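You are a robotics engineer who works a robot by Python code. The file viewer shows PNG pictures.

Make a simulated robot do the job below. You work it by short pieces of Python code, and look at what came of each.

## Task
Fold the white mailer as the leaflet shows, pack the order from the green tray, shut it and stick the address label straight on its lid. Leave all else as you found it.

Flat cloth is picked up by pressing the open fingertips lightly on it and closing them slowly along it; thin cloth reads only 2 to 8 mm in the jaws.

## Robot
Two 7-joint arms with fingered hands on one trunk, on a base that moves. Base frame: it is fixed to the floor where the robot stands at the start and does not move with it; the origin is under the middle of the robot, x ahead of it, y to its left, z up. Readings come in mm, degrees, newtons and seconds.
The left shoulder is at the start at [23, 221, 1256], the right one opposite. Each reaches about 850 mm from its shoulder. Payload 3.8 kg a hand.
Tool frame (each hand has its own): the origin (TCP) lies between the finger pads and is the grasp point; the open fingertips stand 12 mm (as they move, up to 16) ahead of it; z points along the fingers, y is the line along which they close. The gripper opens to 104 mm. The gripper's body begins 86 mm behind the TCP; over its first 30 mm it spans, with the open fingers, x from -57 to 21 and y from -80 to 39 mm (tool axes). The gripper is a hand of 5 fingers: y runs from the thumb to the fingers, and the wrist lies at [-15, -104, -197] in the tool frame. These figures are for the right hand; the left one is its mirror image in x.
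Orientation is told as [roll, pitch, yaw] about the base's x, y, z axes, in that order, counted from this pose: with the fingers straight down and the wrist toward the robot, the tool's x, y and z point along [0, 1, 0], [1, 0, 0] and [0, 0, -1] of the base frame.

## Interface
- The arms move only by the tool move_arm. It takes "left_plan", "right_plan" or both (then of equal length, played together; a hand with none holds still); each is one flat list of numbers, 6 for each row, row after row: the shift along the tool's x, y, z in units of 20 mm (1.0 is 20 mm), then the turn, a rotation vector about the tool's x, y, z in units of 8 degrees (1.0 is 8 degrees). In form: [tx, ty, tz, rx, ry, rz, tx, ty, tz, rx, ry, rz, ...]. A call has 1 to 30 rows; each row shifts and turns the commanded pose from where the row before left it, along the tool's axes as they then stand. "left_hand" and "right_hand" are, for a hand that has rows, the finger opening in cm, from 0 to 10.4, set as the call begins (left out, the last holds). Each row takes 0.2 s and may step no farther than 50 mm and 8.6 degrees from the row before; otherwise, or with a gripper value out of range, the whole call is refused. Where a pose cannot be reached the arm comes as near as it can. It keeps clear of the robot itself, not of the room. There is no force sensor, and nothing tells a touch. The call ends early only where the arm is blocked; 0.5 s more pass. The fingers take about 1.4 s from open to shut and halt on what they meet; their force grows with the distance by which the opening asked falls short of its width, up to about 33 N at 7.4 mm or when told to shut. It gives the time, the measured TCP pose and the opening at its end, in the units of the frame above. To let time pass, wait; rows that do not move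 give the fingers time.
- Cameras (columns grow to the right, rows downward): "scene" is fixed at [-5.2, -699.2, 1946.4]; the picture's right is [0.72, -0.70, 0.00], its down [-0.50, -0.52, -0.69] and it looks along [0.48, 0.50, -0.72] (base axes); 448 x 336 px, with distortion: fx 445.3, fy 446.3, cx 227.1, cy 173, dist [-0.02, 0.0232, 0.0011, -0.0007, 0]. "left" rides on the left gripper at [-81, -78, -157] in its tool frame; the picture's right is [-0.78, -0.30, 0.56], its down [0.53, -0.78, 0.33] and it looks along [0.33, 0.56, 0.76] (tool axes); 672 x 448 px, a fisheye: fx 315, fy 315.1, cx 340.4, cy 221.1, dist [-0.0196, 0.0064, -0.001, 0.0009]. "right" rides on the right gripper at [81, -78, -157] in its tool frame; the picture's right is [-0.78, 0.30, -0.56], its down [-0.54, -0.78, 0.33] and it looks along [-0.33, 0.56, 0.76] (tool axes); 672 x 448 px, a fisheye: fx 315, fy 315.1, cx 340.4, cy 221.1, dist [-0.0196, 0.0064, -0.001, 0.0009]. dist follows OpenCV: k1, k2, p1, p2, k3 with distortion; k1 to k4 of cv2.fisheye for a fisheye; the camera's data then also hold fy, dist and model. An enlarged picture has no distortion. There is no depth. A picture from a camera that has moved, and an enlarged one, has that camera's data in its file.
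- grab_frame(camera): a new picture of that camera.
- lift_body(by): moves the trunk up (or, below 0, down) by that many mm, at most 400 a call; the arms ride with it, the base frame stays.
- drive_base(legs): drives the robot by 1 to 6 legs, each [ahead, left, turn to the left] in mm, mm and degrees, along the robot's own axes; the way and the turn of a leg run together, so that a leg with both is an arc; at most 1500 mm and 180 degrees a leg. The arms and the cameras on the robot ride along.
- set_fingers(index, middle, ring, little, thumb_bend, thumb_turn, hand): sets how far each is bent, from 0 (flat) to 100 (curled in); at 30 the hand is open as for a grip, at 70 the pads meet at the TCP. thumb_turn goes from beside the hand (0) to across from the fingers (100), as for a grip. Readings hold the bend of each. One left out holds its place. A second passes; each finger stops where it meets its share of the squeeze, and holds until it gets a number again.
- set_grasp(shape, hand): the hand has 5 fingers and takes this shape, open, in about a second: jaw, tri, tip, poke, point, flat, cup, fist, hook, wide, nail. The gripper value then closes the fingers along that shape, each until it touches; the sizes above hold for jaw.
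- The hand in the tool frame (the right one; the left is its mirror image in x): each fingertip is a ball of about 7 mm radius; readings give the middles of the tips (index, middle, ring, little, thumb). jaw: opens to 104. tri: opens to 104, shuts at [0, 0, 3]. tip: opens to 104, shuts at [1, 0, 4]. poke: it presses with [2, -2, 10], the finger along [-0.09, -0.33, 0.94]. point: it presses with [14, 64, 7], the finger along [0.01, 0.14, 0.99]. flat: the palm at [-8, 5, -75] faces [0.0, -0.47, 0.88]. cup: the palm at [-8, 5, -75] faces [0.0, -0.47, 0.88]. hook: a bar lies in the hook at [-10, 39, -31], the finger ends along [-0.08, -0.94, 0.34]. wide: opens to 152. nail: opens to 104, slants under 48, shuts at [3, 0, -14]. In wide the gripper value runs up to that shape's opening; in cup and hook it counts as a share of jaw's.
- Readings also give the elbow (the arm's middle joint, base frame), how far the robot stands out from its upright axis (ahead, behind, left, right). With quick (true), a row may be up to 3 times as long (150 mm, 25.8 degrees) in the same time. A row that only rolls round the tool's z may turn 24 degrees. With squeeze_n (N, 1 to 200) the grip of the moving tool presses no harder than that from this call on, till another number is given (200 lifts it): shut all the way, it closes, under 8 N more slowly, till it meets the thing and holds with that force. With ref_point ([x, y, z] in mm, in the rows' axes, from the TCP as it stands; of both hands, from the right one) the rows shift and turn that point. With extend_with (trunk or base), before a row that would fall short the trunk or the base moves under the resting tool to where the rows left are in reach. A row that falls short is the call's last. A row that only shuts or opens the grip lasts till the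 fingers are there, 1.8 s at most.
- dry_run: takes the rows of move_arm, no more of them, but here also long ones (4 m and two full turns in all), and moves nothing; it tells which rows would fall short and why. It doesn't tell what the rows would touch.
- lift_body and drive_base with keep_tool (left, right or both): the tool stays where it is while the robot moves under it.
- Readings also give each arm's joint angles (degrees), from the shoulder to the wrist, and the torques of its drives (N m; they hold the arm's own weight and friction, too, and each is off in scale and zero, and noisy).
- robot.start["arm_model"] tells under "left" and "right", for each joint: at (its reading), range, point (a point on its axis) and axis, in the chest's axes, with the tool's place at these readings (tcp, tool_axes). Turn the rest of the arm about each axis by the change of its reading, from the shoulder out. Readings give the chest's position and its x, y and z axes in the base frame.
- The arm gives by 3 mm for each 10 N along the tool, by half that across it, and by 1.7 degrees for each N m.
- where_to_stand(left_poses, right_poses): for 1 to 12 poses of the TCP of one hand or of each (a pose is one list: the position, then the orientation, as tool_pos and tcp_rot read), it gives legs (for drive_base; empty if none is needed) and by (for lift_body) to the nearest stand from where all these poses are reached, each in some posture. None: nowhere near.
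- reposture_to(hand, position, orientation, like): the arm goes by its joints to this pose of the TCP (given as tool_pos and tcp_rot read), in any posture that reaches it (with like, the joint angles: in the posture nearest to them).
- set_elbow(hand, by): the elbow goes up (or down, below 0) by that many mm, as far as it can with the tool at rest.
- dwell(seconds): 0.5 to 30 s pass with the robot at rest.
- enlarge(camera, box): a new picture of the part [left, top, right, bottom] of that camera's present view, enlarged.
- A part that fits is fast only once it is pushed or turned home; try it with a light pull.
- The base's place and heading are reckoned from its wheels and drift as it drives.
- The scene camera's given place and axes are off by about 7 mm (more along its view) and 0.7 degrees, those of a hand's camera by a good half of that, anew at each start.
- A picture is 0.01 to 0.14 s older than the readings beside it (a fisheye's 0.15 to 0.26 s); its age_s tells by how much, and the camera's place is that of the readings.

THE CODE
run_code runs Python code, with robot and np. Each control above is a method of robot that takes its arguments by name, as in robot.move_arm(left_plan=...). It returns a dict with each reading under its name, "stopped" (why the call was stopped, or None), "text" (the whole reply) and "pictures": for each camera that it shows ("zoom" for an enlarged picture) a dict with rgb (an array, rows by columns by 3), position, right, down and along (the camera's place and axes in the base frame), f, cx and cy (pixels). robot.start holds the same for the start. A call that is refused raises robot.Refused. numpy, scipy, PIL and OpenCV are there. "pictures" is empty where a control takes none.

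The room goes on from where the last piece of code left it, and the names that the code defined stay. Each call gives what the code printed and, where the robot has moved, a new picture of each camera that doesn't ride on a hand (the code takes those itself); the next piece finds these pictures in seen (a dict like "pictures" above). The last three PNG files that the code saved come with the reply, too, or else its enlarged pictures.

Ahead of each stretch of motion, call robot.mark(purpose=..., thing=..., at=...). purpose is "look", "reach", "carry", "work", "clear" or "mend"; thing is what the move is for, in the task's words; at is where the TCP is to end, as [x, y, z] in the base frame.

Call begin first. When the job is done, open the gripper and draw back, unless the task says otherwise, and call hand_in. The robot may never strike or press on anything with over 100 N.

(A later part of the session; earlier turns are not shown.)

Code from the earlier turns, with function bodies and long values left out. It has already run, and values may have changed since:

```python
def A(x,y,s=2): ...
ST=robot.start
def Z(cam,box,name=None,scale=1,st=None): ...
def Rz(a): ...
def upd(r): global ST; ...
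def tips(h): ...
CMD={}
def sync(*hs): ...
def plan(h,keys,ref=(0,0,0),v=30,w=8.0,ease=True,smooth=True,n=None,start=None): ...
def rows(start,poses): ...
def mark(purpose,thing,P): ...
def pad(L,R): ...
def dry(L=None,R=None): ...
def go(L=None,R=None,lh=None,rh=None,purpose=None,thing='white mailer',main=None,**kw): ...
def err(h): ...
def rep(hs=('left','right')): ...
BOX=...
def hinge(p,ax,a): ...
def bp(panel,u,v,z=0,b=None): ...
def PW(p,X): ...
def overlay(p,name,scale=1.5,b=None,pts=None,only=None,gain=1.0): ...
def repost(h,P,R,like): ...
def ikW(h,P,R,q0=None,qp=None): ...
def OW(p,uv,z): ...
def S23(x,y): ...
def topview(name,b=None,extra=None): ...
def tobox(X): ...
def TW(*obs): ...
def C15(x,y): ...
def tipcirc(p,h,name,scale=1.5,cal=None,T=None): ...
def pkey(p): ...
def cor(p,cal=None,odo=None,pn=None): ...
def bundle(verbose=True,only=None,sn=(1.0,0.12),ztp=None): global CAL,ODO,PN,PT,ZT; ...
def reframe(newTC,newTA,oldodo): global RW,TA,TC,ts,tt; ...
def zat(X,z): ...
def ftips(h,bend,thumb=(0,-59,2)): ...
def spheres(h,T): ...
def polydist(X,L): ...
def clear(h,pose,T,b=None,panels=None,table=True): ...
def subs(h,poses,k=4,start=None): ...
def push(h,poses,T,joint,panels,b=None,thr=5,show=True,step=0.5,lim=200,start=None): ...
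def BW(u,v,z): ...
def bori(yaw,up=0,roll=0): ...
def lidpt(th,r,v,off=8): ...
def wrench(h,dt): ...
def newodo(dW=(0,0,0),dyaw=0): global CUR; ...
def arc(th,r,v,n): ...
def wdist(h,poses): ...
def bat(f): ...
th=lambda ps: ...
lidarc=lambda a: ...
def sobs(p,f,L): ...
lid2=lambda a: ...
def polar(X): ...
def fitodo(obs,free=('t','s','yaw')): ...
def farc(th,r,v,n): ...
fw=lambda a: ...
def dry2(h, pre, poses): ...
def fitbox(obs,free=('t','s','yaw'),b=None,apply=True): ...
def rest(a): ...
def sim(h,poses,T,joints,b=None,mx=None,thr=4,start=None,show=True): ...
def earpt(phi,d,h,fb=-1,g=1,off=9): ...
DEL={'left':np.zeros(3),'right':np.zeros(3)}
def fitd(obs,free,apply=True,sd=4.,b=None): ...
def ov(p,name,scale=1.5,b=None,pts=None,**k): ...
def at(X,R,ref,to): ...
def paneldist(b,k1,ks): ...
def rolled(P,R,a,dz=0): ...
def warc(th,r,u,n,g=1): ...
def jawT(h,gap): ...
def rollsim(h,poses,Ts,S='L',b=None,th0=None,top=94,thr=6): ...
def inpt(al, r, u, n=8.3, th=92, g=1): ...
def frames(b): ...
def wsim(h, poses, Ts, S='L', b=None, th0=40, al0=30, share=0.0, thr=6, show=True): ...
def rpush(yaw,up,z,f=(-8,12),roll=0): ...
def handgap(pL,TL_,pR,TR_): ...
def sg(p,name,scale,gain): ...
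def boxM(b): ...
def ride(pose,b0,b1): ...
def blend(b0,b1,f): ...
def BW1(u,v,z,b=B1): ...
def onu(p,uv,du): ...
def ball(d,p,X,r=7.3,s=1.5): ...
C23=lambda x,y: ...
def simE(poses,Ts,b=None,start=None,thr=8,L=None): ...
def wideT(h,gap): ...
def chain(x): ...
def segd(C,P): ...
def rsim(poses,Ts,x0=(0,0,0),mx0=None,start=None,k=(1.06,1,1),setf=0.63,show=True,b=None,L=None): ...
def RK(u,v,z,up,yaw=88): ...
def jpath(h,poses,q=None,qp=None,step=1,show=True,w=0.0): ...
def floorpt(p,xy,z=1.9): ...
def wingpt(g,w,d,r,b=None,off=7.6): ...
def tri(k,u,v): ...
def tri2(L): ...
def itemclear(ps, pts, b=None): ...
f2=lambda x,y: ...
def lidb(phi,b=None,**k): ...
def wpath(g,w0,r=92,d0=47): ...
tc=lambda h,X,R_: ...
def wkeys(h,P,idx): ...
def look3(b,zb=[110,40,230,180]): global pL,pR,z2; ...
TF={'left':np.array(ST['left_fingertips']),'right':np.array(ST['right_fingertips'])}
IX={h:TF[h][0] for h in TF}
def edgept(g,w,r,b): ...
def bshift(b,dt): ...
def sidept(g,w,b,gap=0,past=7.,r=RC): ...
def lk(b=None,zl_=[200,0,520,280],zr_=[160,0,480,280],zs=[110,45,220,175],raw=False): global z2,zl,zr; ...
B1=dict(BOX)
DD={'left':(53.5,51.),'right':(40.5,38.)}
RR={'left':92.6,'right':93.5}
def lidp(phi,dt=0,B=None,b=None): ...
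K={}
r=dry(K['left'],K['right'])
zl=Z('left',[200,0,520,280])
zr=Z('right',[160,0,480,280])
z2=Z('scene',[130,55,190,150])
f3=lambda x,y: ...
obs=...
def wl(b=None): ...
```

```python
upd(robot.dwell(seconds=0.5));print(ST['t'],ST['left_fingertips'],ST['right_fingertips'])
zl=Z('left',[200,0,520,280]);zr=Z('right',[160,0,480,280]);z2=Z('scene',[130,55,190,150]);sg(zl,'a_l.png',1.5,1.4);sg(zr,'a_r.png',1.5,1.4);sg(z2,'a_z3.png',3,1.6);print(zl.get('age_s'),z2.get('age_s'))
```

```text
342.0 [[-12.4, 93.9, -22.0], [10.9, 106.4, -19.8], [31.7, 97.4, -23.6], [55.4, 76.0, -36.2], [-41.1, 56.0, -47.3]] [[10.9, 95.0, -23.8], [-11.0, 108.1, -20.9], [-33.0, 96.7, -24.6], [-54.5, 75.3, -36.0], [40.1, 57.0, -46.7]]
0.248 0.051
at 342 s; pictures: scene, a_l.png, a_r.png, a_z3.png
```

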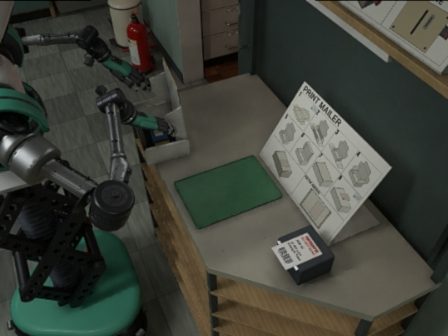

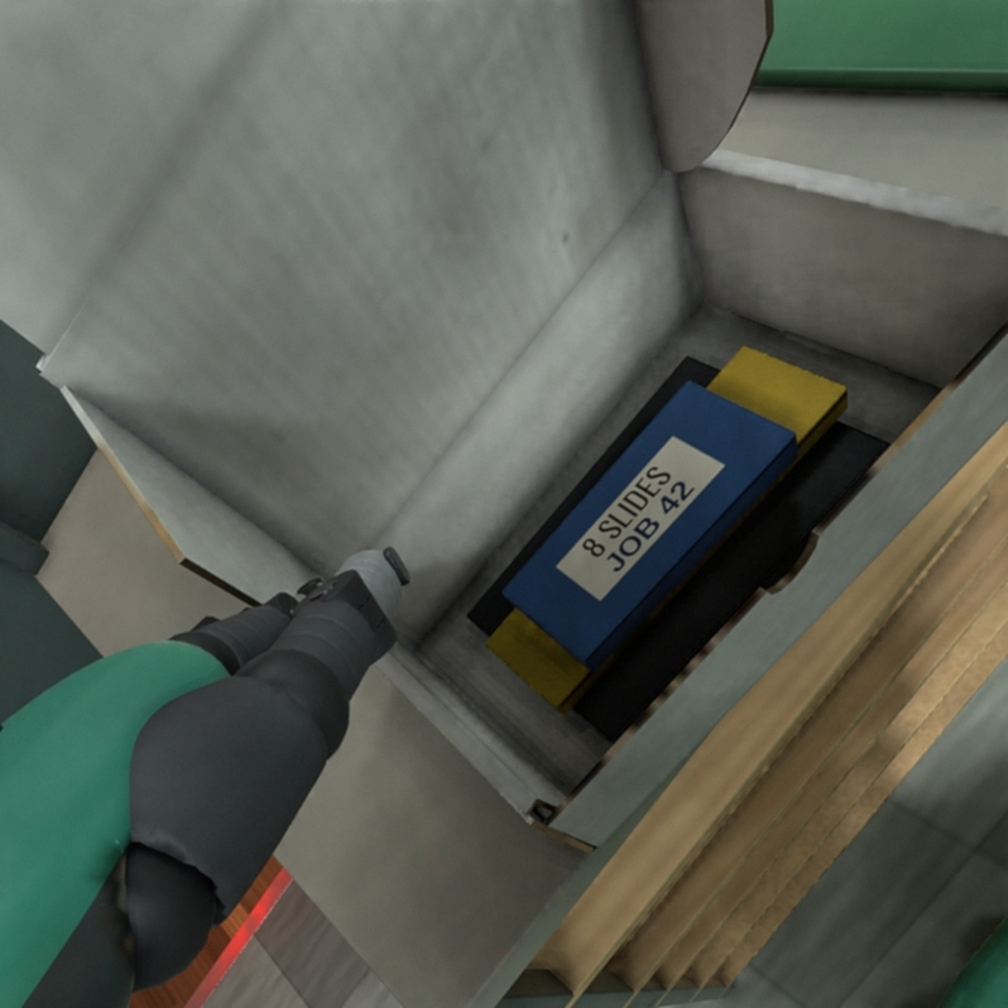

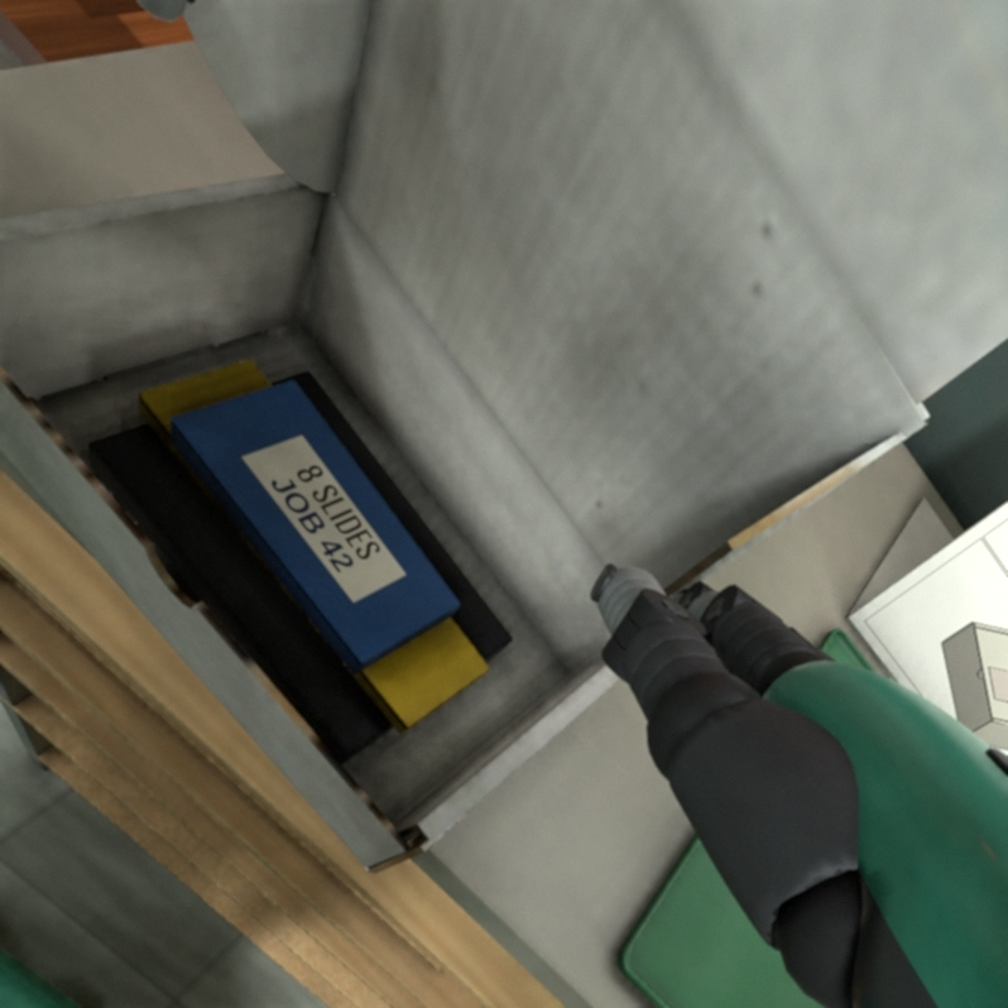

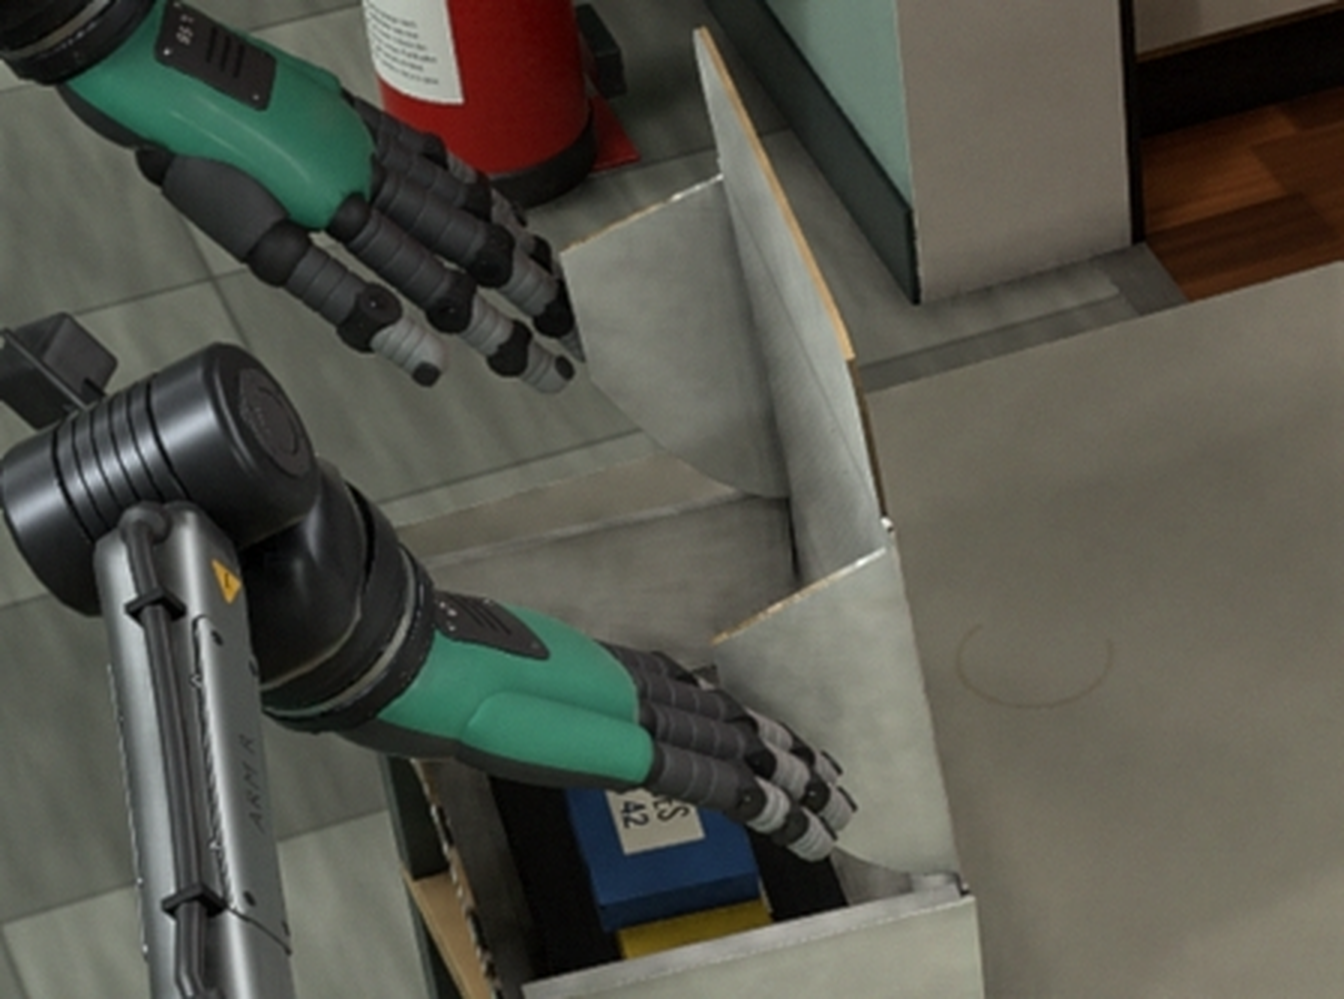

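```python
obs=sobs(zl,C15,[(184,562,'wL',263,166),(62,388,'wL',283,106),(38,367,'lid',290,106),(668,170,'lid',145,-106),(594,849,'oL',-76.5,117.5),(772,30,'wR',209,-166),(529,820,'oL',-76.5,188)])
obs+=sobs(zr,C15,[(730,543,'wR',263,-166),(906,433,'wR',283,-106),(929,417,'lid',290,-106),(331,192,'lid',145,106),(188,30,'wL',209,166),(424,847,'oR',-76.5,-188),(372,870,'oR',-76.5,-117.5)])
obs+=sobs(z2,f3,[(559,252,'wL',263,166),(722,177,'wL',283,106),(973,897,'oR',76.5,-188),(713,642,'wR',263,-166),(885,550,'wR',283,-106),(790,497,'lid',145,106),(586,368,'wL',209,166)])
b=fitd(obs,['t','s','yaw','B','lid','wL','wR'],b=dict(BOX,wL=80))
print(180-BOX['B']-BOX['lid'])
wl();ov(zl,'a_l.png',1.5,gain=1.4,pts=tips('left')+DEL['left']);ov(z2,'a_z3.png',3,gain=1.6,pts=np.r_[tips('left')+DEL['left'],tips('right')+DEL['right']])
```

```text
{'t': 57.6, 's': -237.0, 'yaw': -6.2, 'B': 92.0, 'lid': 2.3, 'wL': 80.2, 'wR': 95.8} hand offsets {'left': array([-3.3, -2.9,  0.1]), 'right': array([-5.3, -0.9,  0.2])} res [ 7.5  0.4  2.6  1.8  2.   0.2  1.   2.9  1.1  1.9  4.8 16.2  1.   0.4  0.6  0.6  0.8  2.4  0.7  0.7  4.4]
85.73101750964476
left 0 r,d,off [77.2 73.3 13.3] box [ -7.4 104.8 142.3]
left 1 r,d,off [71.8 59.  -8.6] box [ 10.7 123.8 138.3]
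right 0 r,d,off [83.9 60.4 -8.7] box [   5.5 -107.9  150. ]
right 1 r,d,off [ 77.8  39.8 -23.1] box [  24.8 -124.2  145.3]
at 342 s; pictures: a_l.png, a_z3.png
```

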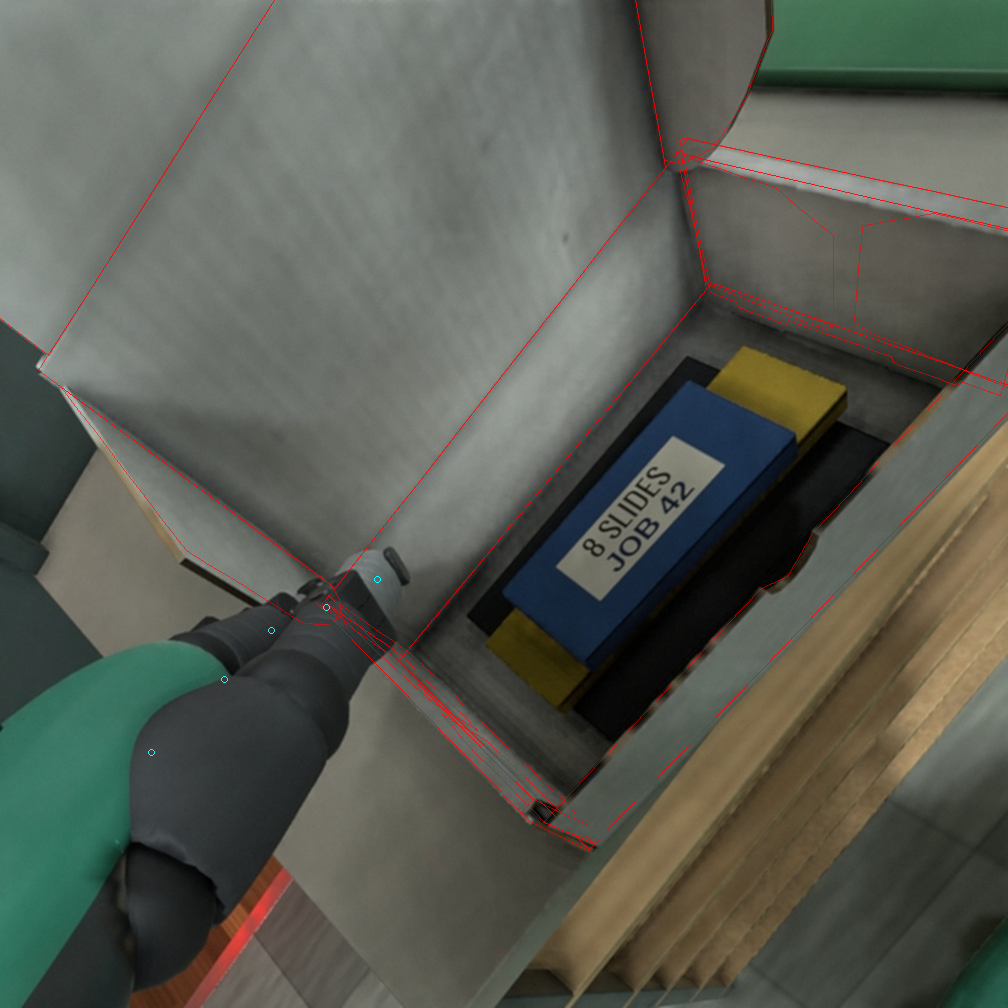

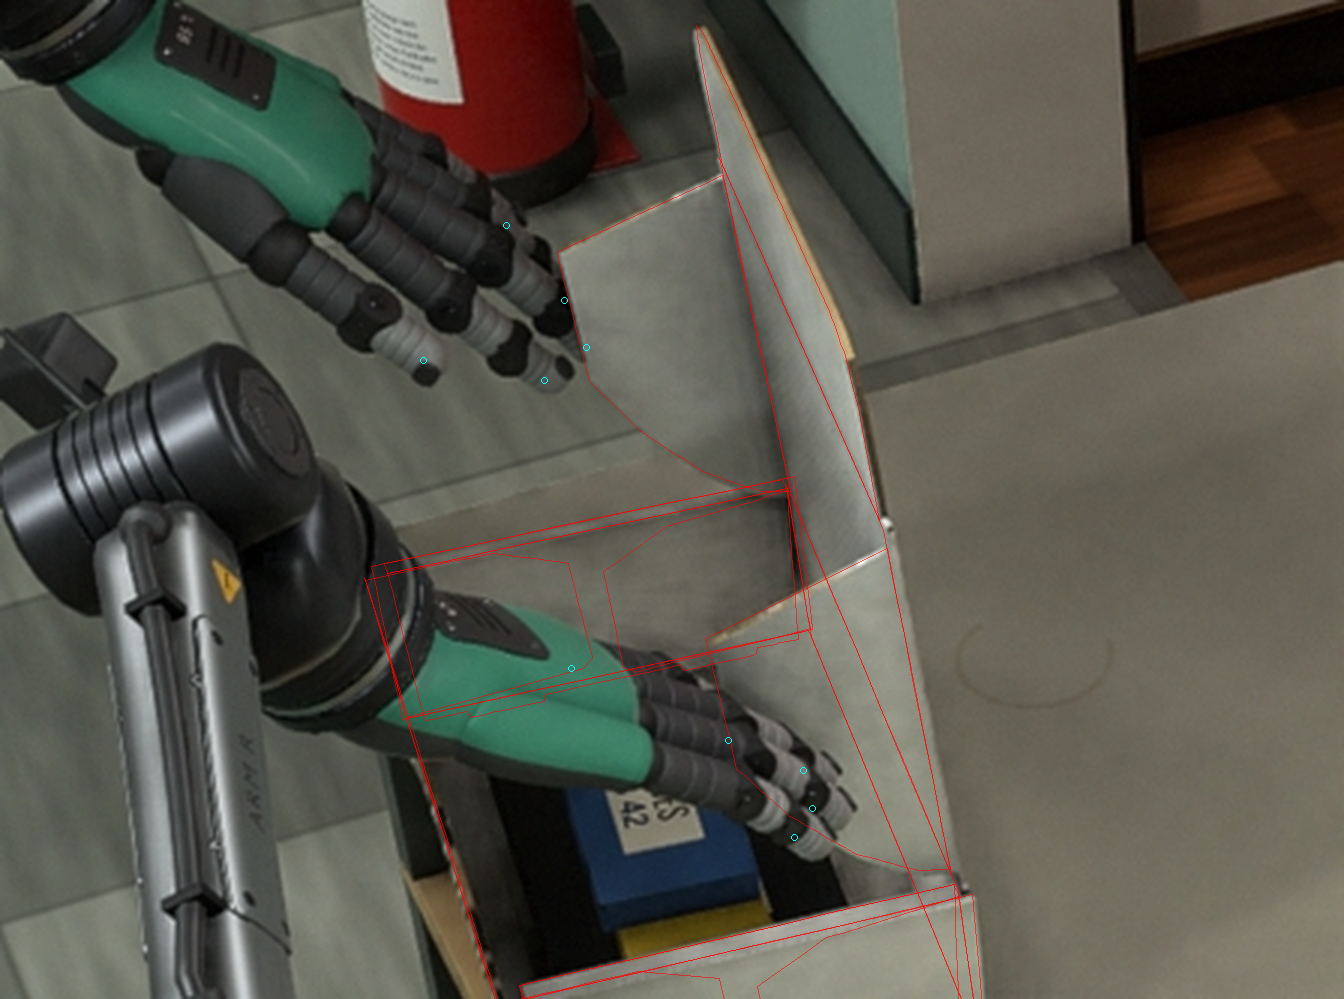

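```python
B2=dict(BOX);MID={'left':np.array([11.1,105.7,-18.9]),'right':np.array([-11.,108.1,-20.9])}
bk=dict(B2,lid=B2['lid']-2,B=B2['B']-1.5)
RL2=bori(-52,4);RR2=bori(22,8)
kl=[(wingpt(1,81,52,82,B2)-DEL['left'],bori(-38,6)),(wingpt(1,88,45,88,B2)-DEL['left'],RL2),(wingpt(1,102,43,90,bk)-DEL['left'],None),(wingpt(1,116,42,90,bk)-DEL['left'],None)]
kr=[(wingpt(-1,96,53,87,B2)-DEL['right'],None),(wingpt(-1,99,46,90,B2)-DEL['right'],RR2),(wingpt(-1,110,43,90,bk)-DEL['right'],None),(wingpt(-1,122,42,90,bk)-DEL['right'],None)]
L1=plan('left',kl[:2],ref=MID['left'],v=8,w=7,n=6);R1=plan('right',kr[:2],ref=IX['right'],v=8,n=6)
L2=plan('left',kl[2:],ref=MID['left'],v=7,start=L1[-1],n=5);R2=plan('right',kr[2:],ref=IX['right'],v=7,start=R1[-1],n=5)
L3=plan('left',[(wingpt(1,70,44,90,B2)-DEL['left'],None)],ref=MID['left'],v=12,start=L2[-1],n=4);R3=plan('right',[(wingpt(-1,70,44,90,B2)-DEL['right'],None)],ref=IX['right'],v=12,start=R2[-1],n=4)
print([len(x) for x in (L1,R1,L2,R2,L3,R3)])
L=L1+L2;R=R1+R2
for h,P_,S in (('left',L,'wL'),('right',R,'wR')):
    push(h,[(p+DEL[h],R_) for p,R_ in P_],TF[h],S,[S],b=B2,start=(CMD[h][0]+DEL[h],CMD[h][1]),thr=6)
print(handgap(L[-1],TF['left'],R[-1],TF['right']),wdist('right',R+R3));dry(L+L3,R+R3)
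```

```text
[7, 6, 5, 5, 4, 5]
0 80.68547120808879 {'wL': (0.1, 'middle', [216, 163, -8])}
1 80.68547120808879 {'wL': (0.2, 'middle', [219, 161, -8])}
2 81.18547120808879 {'wL': (0.3, 'middle', [221, 159, -8])}
3 81.68547120808879 {'wL': (0.2, 'middle', [224, 156, -8])}
4 83.18547120808879 {'wL': (0.2, 'middle', [226, 154, -8])}
5 91.68547120808879 {'wL': (0.0, 'index', [238, 173, -5])}
6 93.18547120808879 {'wL': (0.1, 'index', [239, 172, -6])}
7 96.68547120808879 {'wL': (0.3, 'index', [241, 169, -8])}
8 101.18547120808879 {'wL': (-0.0, 'index', [243, 165, -8])}
9 107.18547120808879 {'wL': (0.2, 'middle', [235, 139, -8])}
10 117.18547120808879 {'wL': (0.2, 'middle', [234, 139, -8])}
11 122.18547120808879 {'wL': (0.0, 'middle', [234, 139, -8])}
0 95.79348258435405 {'wR': (-0.0, 'index', [229, -160, -8])}
1 96.29348258435405 {'wR': (-0.0, 'index', [229, -158, -8])}
2 96.79348258435405 {'wR': (-0.0, 'index', [230, -156, -8])}
3 97.79348258435405 {'wR': (0.2, 'index', [230, -154, -8])}
4 98.79348258435405 {'wR': (0.2, 'index', [231, -152, -8])}
5 99.79348258435405 {'wR': (0.1, 'index', [232, -150, -8])}
6 101.79348258435405 {'wR': (0.1, 'index', [233, -147, -8])}
7 107.29348258435405 {'wR': (-0.0, 'index', [234, -143, -8])}
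8 115.29348258435405 {'wR': (-0.0, 'index', [235, -140, -8])}
9 124.79348258435405 {'wR': (0.2, 'index', [234, -139, -8])}
10 129.29348258435405 {'lid': (5.6, 'middle', [227, -106, 14]), 'wR': (0.1, 'index', [234, -139, -8])}
(152, 'index', 'thumb') [291 293 295 296 298 300 303 308 313 317 319 316 311 306 302 299]
dry 16 rows: every row is in reach
left fingertips at the last pose, as now bent (base frame): [[711.0, 450.0, 1012.0], [736.0, 443.0, 1009.0], [755.0, 455.0, 1013.0], [773.0, 481.0, 1027.0], [675.0, 479.0, 1039.0]]
right fingertips at the last pose, as now bent (base frame): [[628.0, 210.0, 1007.0], [638.0, 186.0, 1001.0], [627.0, 165.0, 1007.0], [606.0, 144.0, 1022.0], [595.0, 240.0, 1035.0]]
at 342 s; pictures: scene
```

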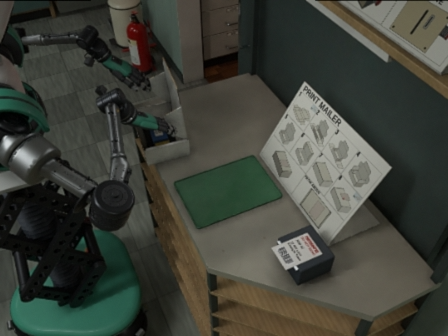

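```python
RL2=bori(-60,4)
kl=[(wingpt(1,81,54,81,B2)-DEL['left'],bori(-48,5)),(wingpt(1,86,45,88,B2)-DEL['left'],RL2),(wingpt(1,100,43,90,bk)-DEL['left'],None),(wingpt(1,113,42,90,bk)-DEL['left'],None)]
kr=[(wingpt(-1,96,53,87,B2)-DEL['right'],None),(wingpt(-1,99,46,90,B2)-DEL['right'],RR2),(wingpt(-1,110,43,90,bk)-DEL['right'],None),(wingpt(-1,119,42,90,bk)-DEL['right'],None)]
L1=plan('left',kl[:2],ref=MID['left'],v=8,w=7.5,n=7);R1=plan('right',kr[:2],ref=IX['right'],v=8,n=len(L1))
L2=plan('left',kl[2:],ref=MID['left'],v=7,start=L1[-1],n=5);R2=plan('right',kr[2:],ref=IX['right'],v=7,start=R1[-1],n=5)
L=L1+L2;R=R1+R2
push('left',[(p+DEL['left'],R_) for p,R_ in L],TF['left'],'wL',['wL'],b=B2,start=(CMD['left'][0]+DEL['left'],CMD['left'][1]),thr=6)
go(L,R,purpose='work',thing='white mailer lid wings',main='right');rep()
z2=Z('scene',[130,55,190,150]);ov(z2,'a_z.png',2.3,b=dict(bk,wL=113,wR=119),gain=1.6)
L3=plan('left',[(wingpt(1,70,44,90,B2)-DEL['left'],None)],ref=MID['left'],v=12,n=5);R3=plan('right',[(wingpt(-1,70,44,90,B2)-DEL['right'],None)],ref=IX['right'],v=12,n=5)
go(L3,R3,purpose='clear',thing='white mailer lid wings',main='right');upd(robot.dwell(seconds=0.5))
zl=Z('left',[200,0,520,280]);zr=Z('right',[160,0,480,280]);z2=Z('scene',[130,55,190,150]);ov(zr,'a_r.png',1.5,b=dict(B2,wL=90,wR=90),gain=1.4);ov(z2,'a_z3.png',3,b=dict(B2,wL=90,wR=90),gain=1.6)
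```

```text
0 81.18547120808879 {'wL': (0.4, 'middle', [215, 163, -8])}
1 81.18547120808879 {'wL': (0.4, 'middle', [216, 163, -8])}
2 81.18547120808879 {'wL': (0.2, 'middle', [218, 161, -8])}
3 81.18547120808879 {'wL': (-0.0, 'middle', [221, 160, -8])}
4 81.68547120808879 {'wL': (0.0, 'middle', [224, 158, -8])}
5 84.68547120808879 {'wL': (0.2, 'middle', [228, 152, -8])}
6 88.18547120808879 {'wL': (0.0, 'index', [239, 172, -5])}
7 91.68547120808879 {'wL': (0.0, 'index', [241, 170, -7])}
8 96.68547120808879 {'wL': (0.3, 'index', [243, 166, -8])}
9 104.18547120808879 {'wL': (0.3, 'middle', [235, 139, -8])}
10 113.68547120808879 {'wL': (0.1, 'middle', [234, 139, -8])}
11 118.68547120808879 {'wL': (0.1, 'middle', [234, 139, -8])}
t 344.9 stopped None chest [192.2, 443.5, 1258.3]
left W [ 49.2 -48.  146.5] [  0.1   4.  -66.3] err [ 0.1  0.8 -2.1] [ 0.  -0.1 -0.1] gap 0.0 bend [1.0, 0.0, 0.0, 0.0, 70.0, 0.0]
   q [33.3, 55.4, -25.0, 106.3, 83.5, -80.6, -36.5] tq [11.59, 6.01, 6.92, 2.64, 0.76, 1.25, -0.01]
   tipsW [[77.5, -139.9, 161.4], [103.3, -142.3, 159.3], [118.0, -125.7, 163.3], [131.4, -97.5, 177.4], [35.3, -118.8, 189.7]]
right W [  -6.9 -367.3  149.3] [-0.1  8.  15.6] err [-0.4  1.6  0.9] [-0.1 -0.  -0.2] gap 0.0 bend [0.0, 0.0, 0.0, 1.0, 70.0, 0.0]
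   q [57.8, 48.4, -64.2, 130.0, 46.9, -87.5, 57.0] tq [11.52, 1.2, 5.57, 3.6, -0.56, 0.64, 0.03]
   tipsW [[85.4, -328.4, 161.7], [102.0, -348.2, 155.0], [97.5, -372.3, 160.3], [84.4, -398.3, 174.6], [42.9, -311.6, 187.6]]
at 347 s; pictures: scene, a_z.png, a_r.png, a_z3.png
```

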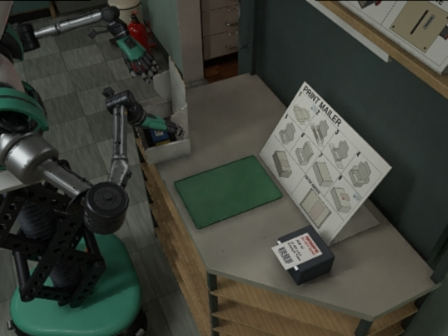

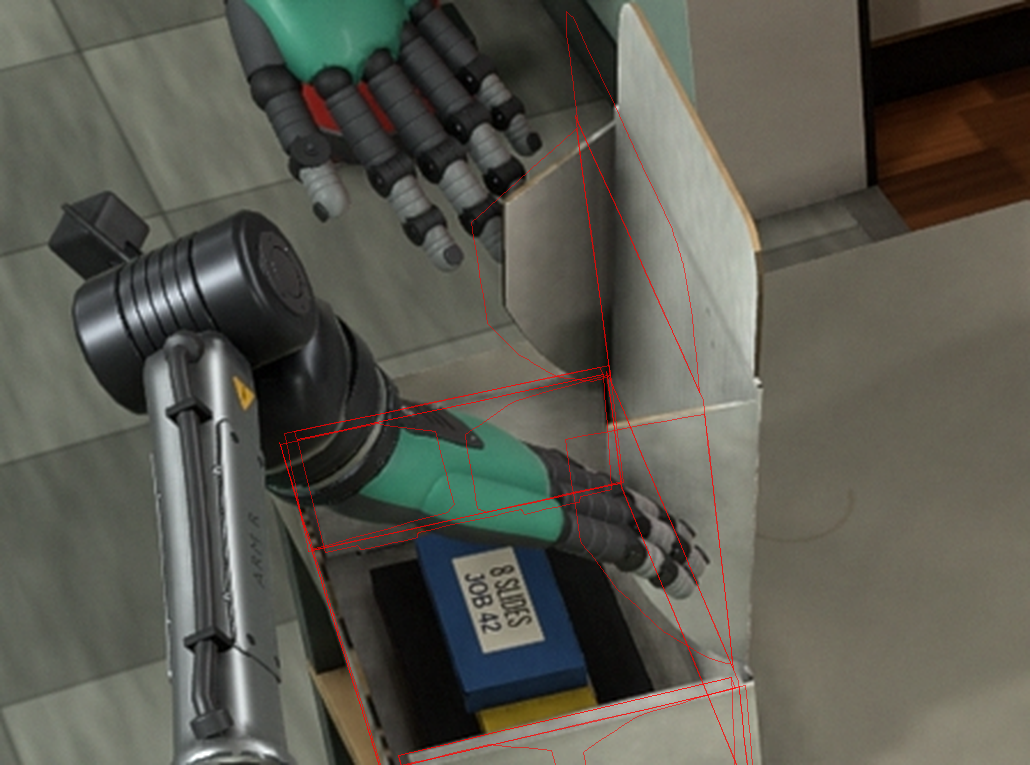

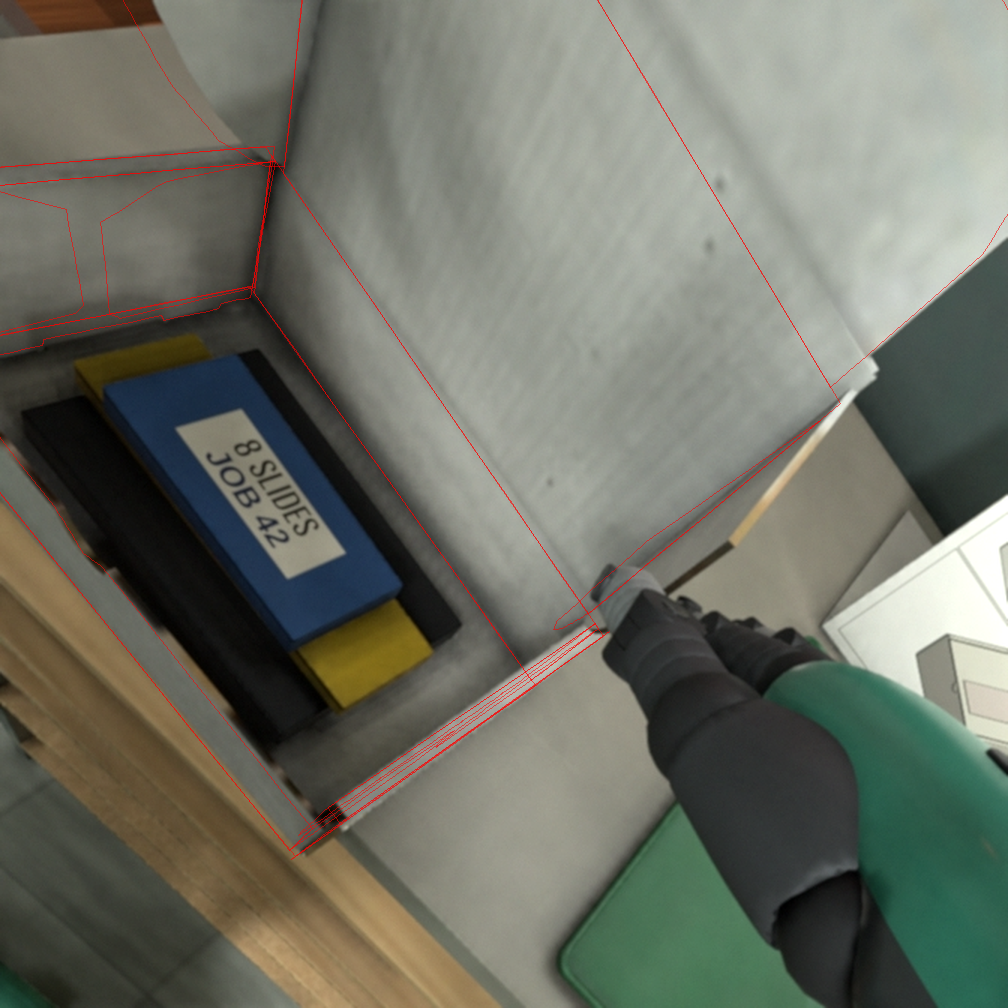

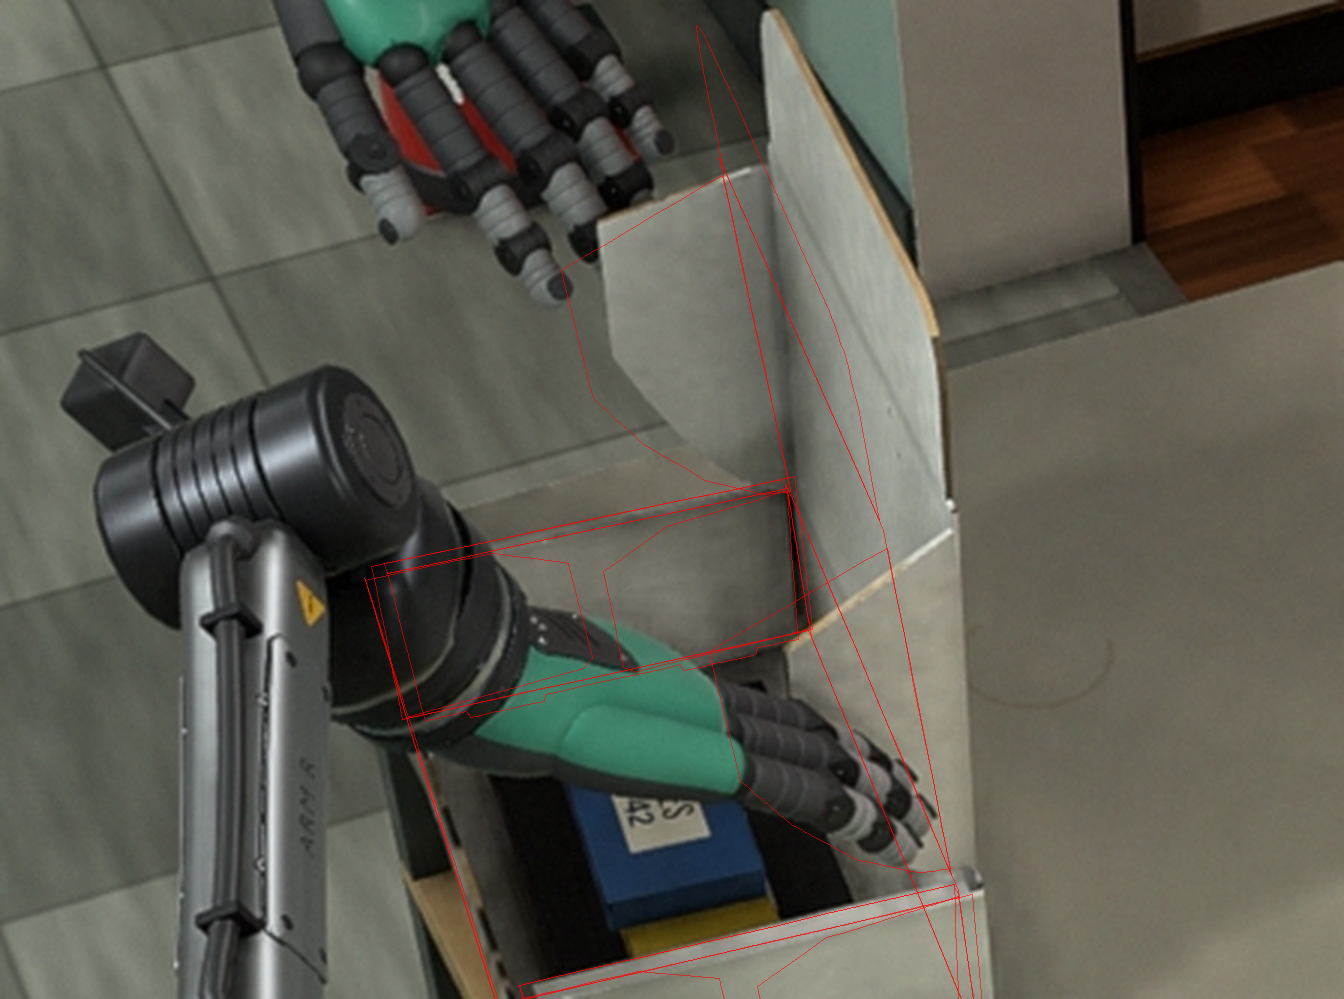

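```python
obs=sobs(zr,C15,[(733,543,'wR',263,-166),(853,393,'wR',283,-106),(878,372,'lid',290,-106),(287,163,'lid',145,106),(345,828,'oR',-76.5,-188),(299,855,'oR',-76.5,-117.5)])
obs+=sobs(z2,f3,[(599,220,'wL',263,166),(765,167,'wL',283,106),(981,895,'oR',76.5,-188),(788,650,'wR',263,-166),(950,531,'wR',283,-106),(791,492,'lid',145,106),(613,355,'wL',209,166)])
b=fitd(obs,['t','s','yaw','B','lid','wL','wR'],b=dict(BOX,wL=75,wR=75))
print(180-BOX['B']-BOX['lid'])
wl();ov(zl,'a_l.png',1.5,gain=1.4,pts=tips('left')+DEL['left']);ov(z2,'a_z3.png',3,gain=1.6,pts=np.r_[tips('left')+DEL['left'],tips('right')+DEL['right']])
```

```text
{'t': 58.9, 's': -238.2, 'yaw': -5.0, 'B': 88.9, 'lid': 0.1, 'wL': 74.2, 'wR': 76.5} hand offsets {'right': array([-4.8, -2. , -1.9])} res [0.7 1.8 1.7 0.8 2.3 2.  1.6 0.9 1.4 1.6 0.4 2.9 0.6]
91.00387441484848
left 0 r,d,off [89.6 78.1 -1.1] box [  3.1 127.5 161.7]
left 1 r,d,off [86.6 54.  -8.4] box [ 28.  128.  158.3]
right 0 r,d,off [80.8 62.3 -8.2] box [  19.  -127.7  152.6]
right 1 r,d,off [ 78.   45.2 -29.6] box [  40.4 -144.5  149.5]
at 347 s; pictures: a_l.png, a_z3.png
```

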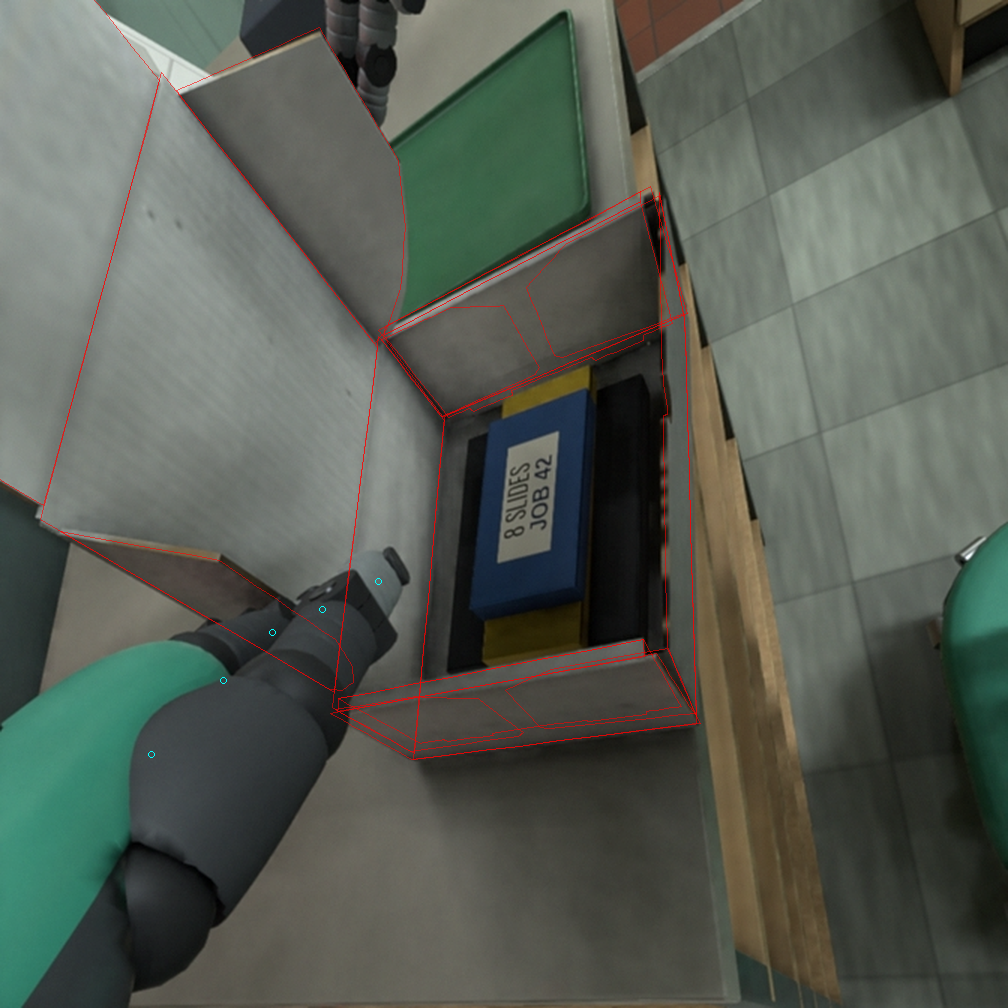

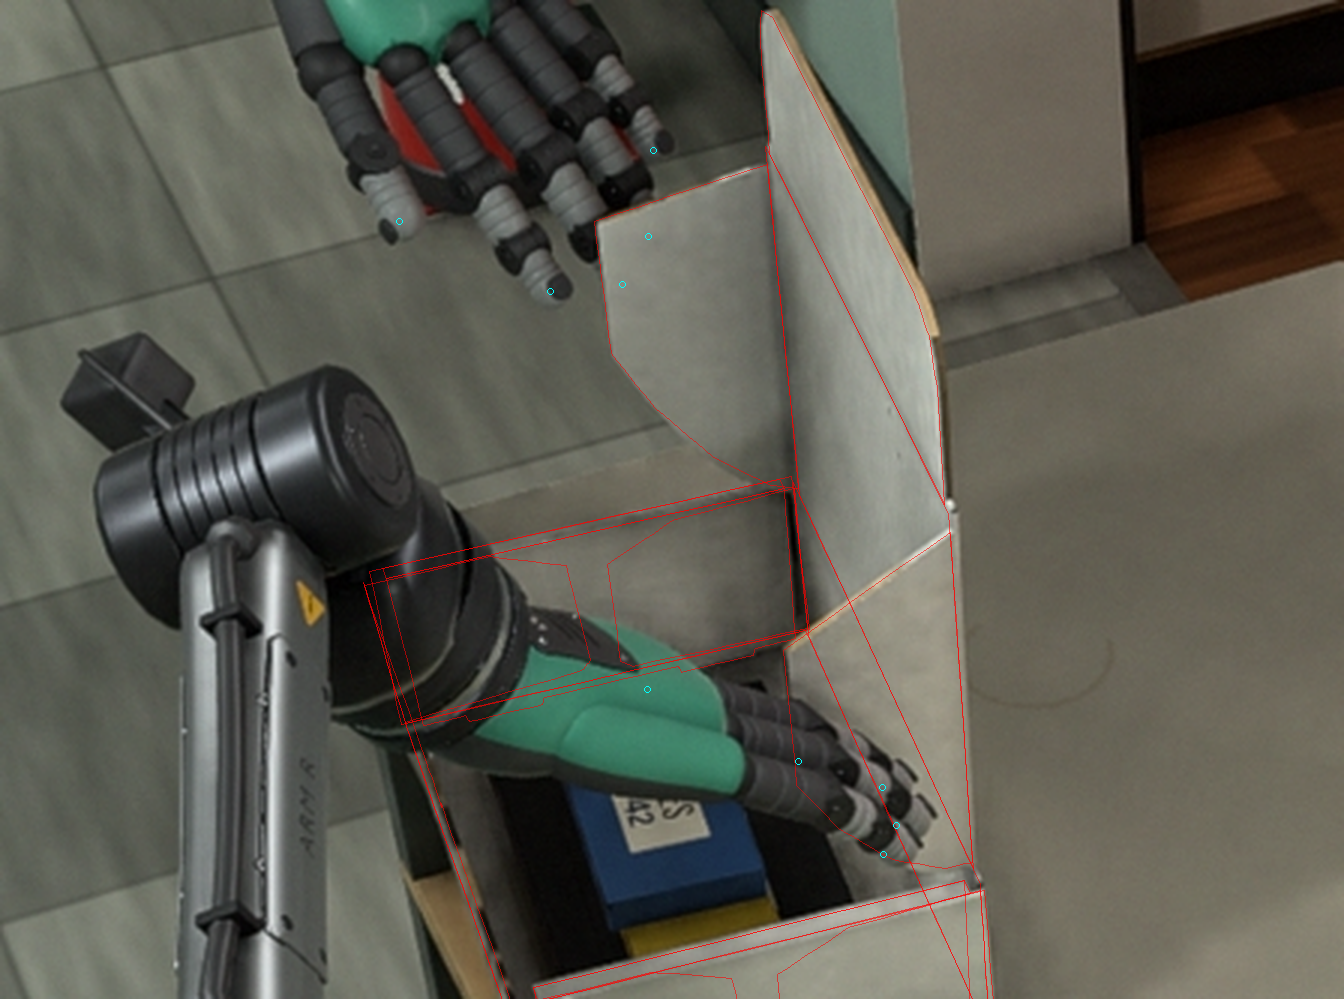

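```python
PSI=78;RF={'left':bori(-PSI,0),'right':bori(PSI,0)}
IX12={'right':np.array([9.8,82,-10.]),'left':np.array([-9.8,82,-10.])}
def forkpt(g,s,n,b=None,r=88):
    b=b or BOX;E=bp('lid',145+r,g*106,0,b=b);ps=np.radians(PSI)
    return E+Rz(b['yaw'])@np.array([-np.sin(ps)*n+np.cos(ps)*s,g*(-np.cos(ps)*n-np.sin(ps)*s),0])
b88=dict(BOX,B=91,lid=1)
L=plan('left',[(tips('left')[1]+Rz(BOX['yaw'])@[2,14,0],None)],ref=MID['left'],v=10,ease=False)
L+=plan('left',[(forkpt(1,-58,31,b88)-DEL['left'],RF['left'])],ref=IX12['left'],v=10,w=7,start=L[-1],n=7)
R=plan('right',[(tips('right')[0]+Rz(BOX['yaw'])@[2,-16,2],bori(30,7))],ref=IX['right'],v=10,ease=False)
R+=plan('right',[(forkpt(-1,-58,31,b88)-DEL['right'],RF['right'])],ref=IX12['right'],v=10,w=7.8,start=R[-1],n=7)
b60=dict(b88,wL=62,wR=62)
for h,P_ in (('left',L),('right',R)): print(len(P_),[min((v[0],k,v[1]) for k,v in clear(h,(p+DEL[h],R_),TF[h],b60).items()) for p,R_ in P_],wdist(h,P_))
r=dry(L,R)
if 'every row' in r['text']:
    go(L,R,purpose='reach',thing='white mailer lid wings',main='right')
    upd(robot.set_fingers(index=12,middle=80,hand='right'));upd(robot.set_fingers(index=12,middle=80,hand='left'))
    rep();print(ST['left_fingertips'],ST['right_fingertips']);lk(raw=True,zs=[120,50,200,160])
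```

```text
9 [(-1.3, 'wL', 'middle'), (2.9, 'wL', 'index'), (1.1, 'wL', 'index'), (-1.6, 'wL', 'index'), (-2.6, 'wL', 'index'), (-1.1, 'wL', 'index'), (1.1, 'wL', 'index'), (3.3, 'wL', 'index'), (4.6, 'wL', 'index')] [433 436 443 456 469 482 495 508 515]
10 [(-3.8, 'wR', 'index'), (2.5, 'wR', 'index'), (2.5, 'wR', 'index'), (2.4, 'wR', 'index'), (2.5, 'wR', 'index'), (2.7, 'wR', 'index'), (3.0, 'wR', 'index'), (3.5, 'wR', 'index'), (4.2, 'wR', 'index'), (4.6, 'wR', 'index')] [299 301 307 319 335 353 373 395 417 430]
dry 10 rows: every row is in reach
left fingertips at the last pose, as now bent (base frame): [[744.0, 458.0, 1021.0], [763.0, 441.0, 1018.0], [785.0, 445.0, 1023.0], [812.0, 462.0, 1035.0], [722.0, 501.0, 1046.0]]
right fingertips at the last pose, as now bent (base frame): [[627.0, 193.0, 1023.0], [654.0, 190.0, 1021.0], [666.0, 169.0, 1025.0], [670.0, 139.0, 1037.0], [583.0, 180.0, 1048.0]]
t 352.2 stopped None chest [191.5, 443.8, 1260.2]
left W [102.9   1.5 147.8] [  0.2  -0.2 -82.9] err [-0.2  1.5 -0.8] [-0.2 -0.2  0.1] gap 39.8 bend [12.0, 43.0, 0.0, 0.0, 73.0, 6.0]
   q [45.8, 46.9, -27.6, 79.9, 90.0, -92.2, -66.9] tq [13.78, 5.79, 6.6, 2.95, 0.64, 0.56, 0.03]
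   tipsW [[105.1, -81.4, 159.5], [119.4, -36.2, 137.6], [146.3, -91.1, 171.9], [167.1, -66.9, 184.5], [68.9, -59.0, 195.2]]
right W [  64.4 -474.8  150.2] [ 0.1  0.1 73. ] err [ 0.9  0.1 -0.5] [-0.1  0.1 -0. ] gap 39.7 bend [12.0, 80.0, 0.0, 1.0, 34.0, 18.0]
   q [56.1, 61.6, -55.6, 103.7, 97.4, -65.8, -40.2] tq [12.83, 3.65, 6.89, 2.46, 0.43, 0.43, 0.09]
   tipsW [[79.8, -394.6, 158.6], [71.8, -486.5, 164.8], [124.2, -391.9, 174.6], [138.6, -418.7, 186.0], [42.8, -408.6, 196.9]]
[[-8.1, 82.6, -11.4], [11.7, 39.4, 10.4], [31.7, 97.4, -23.6], [55.4, 76.0, -36.2], [-41.1, 56.0, -47.3]] [[8.7, 81.2, -8.5], [-10.4, -9.0, -14.6], [-33.0, 96.7, -24.6], [-54.5, 75.3, -36.0], [40.1, 57.0, -46.7]]
at 352 s; pictures: scene, a_l.png, a_r.png, a_z3.png
```

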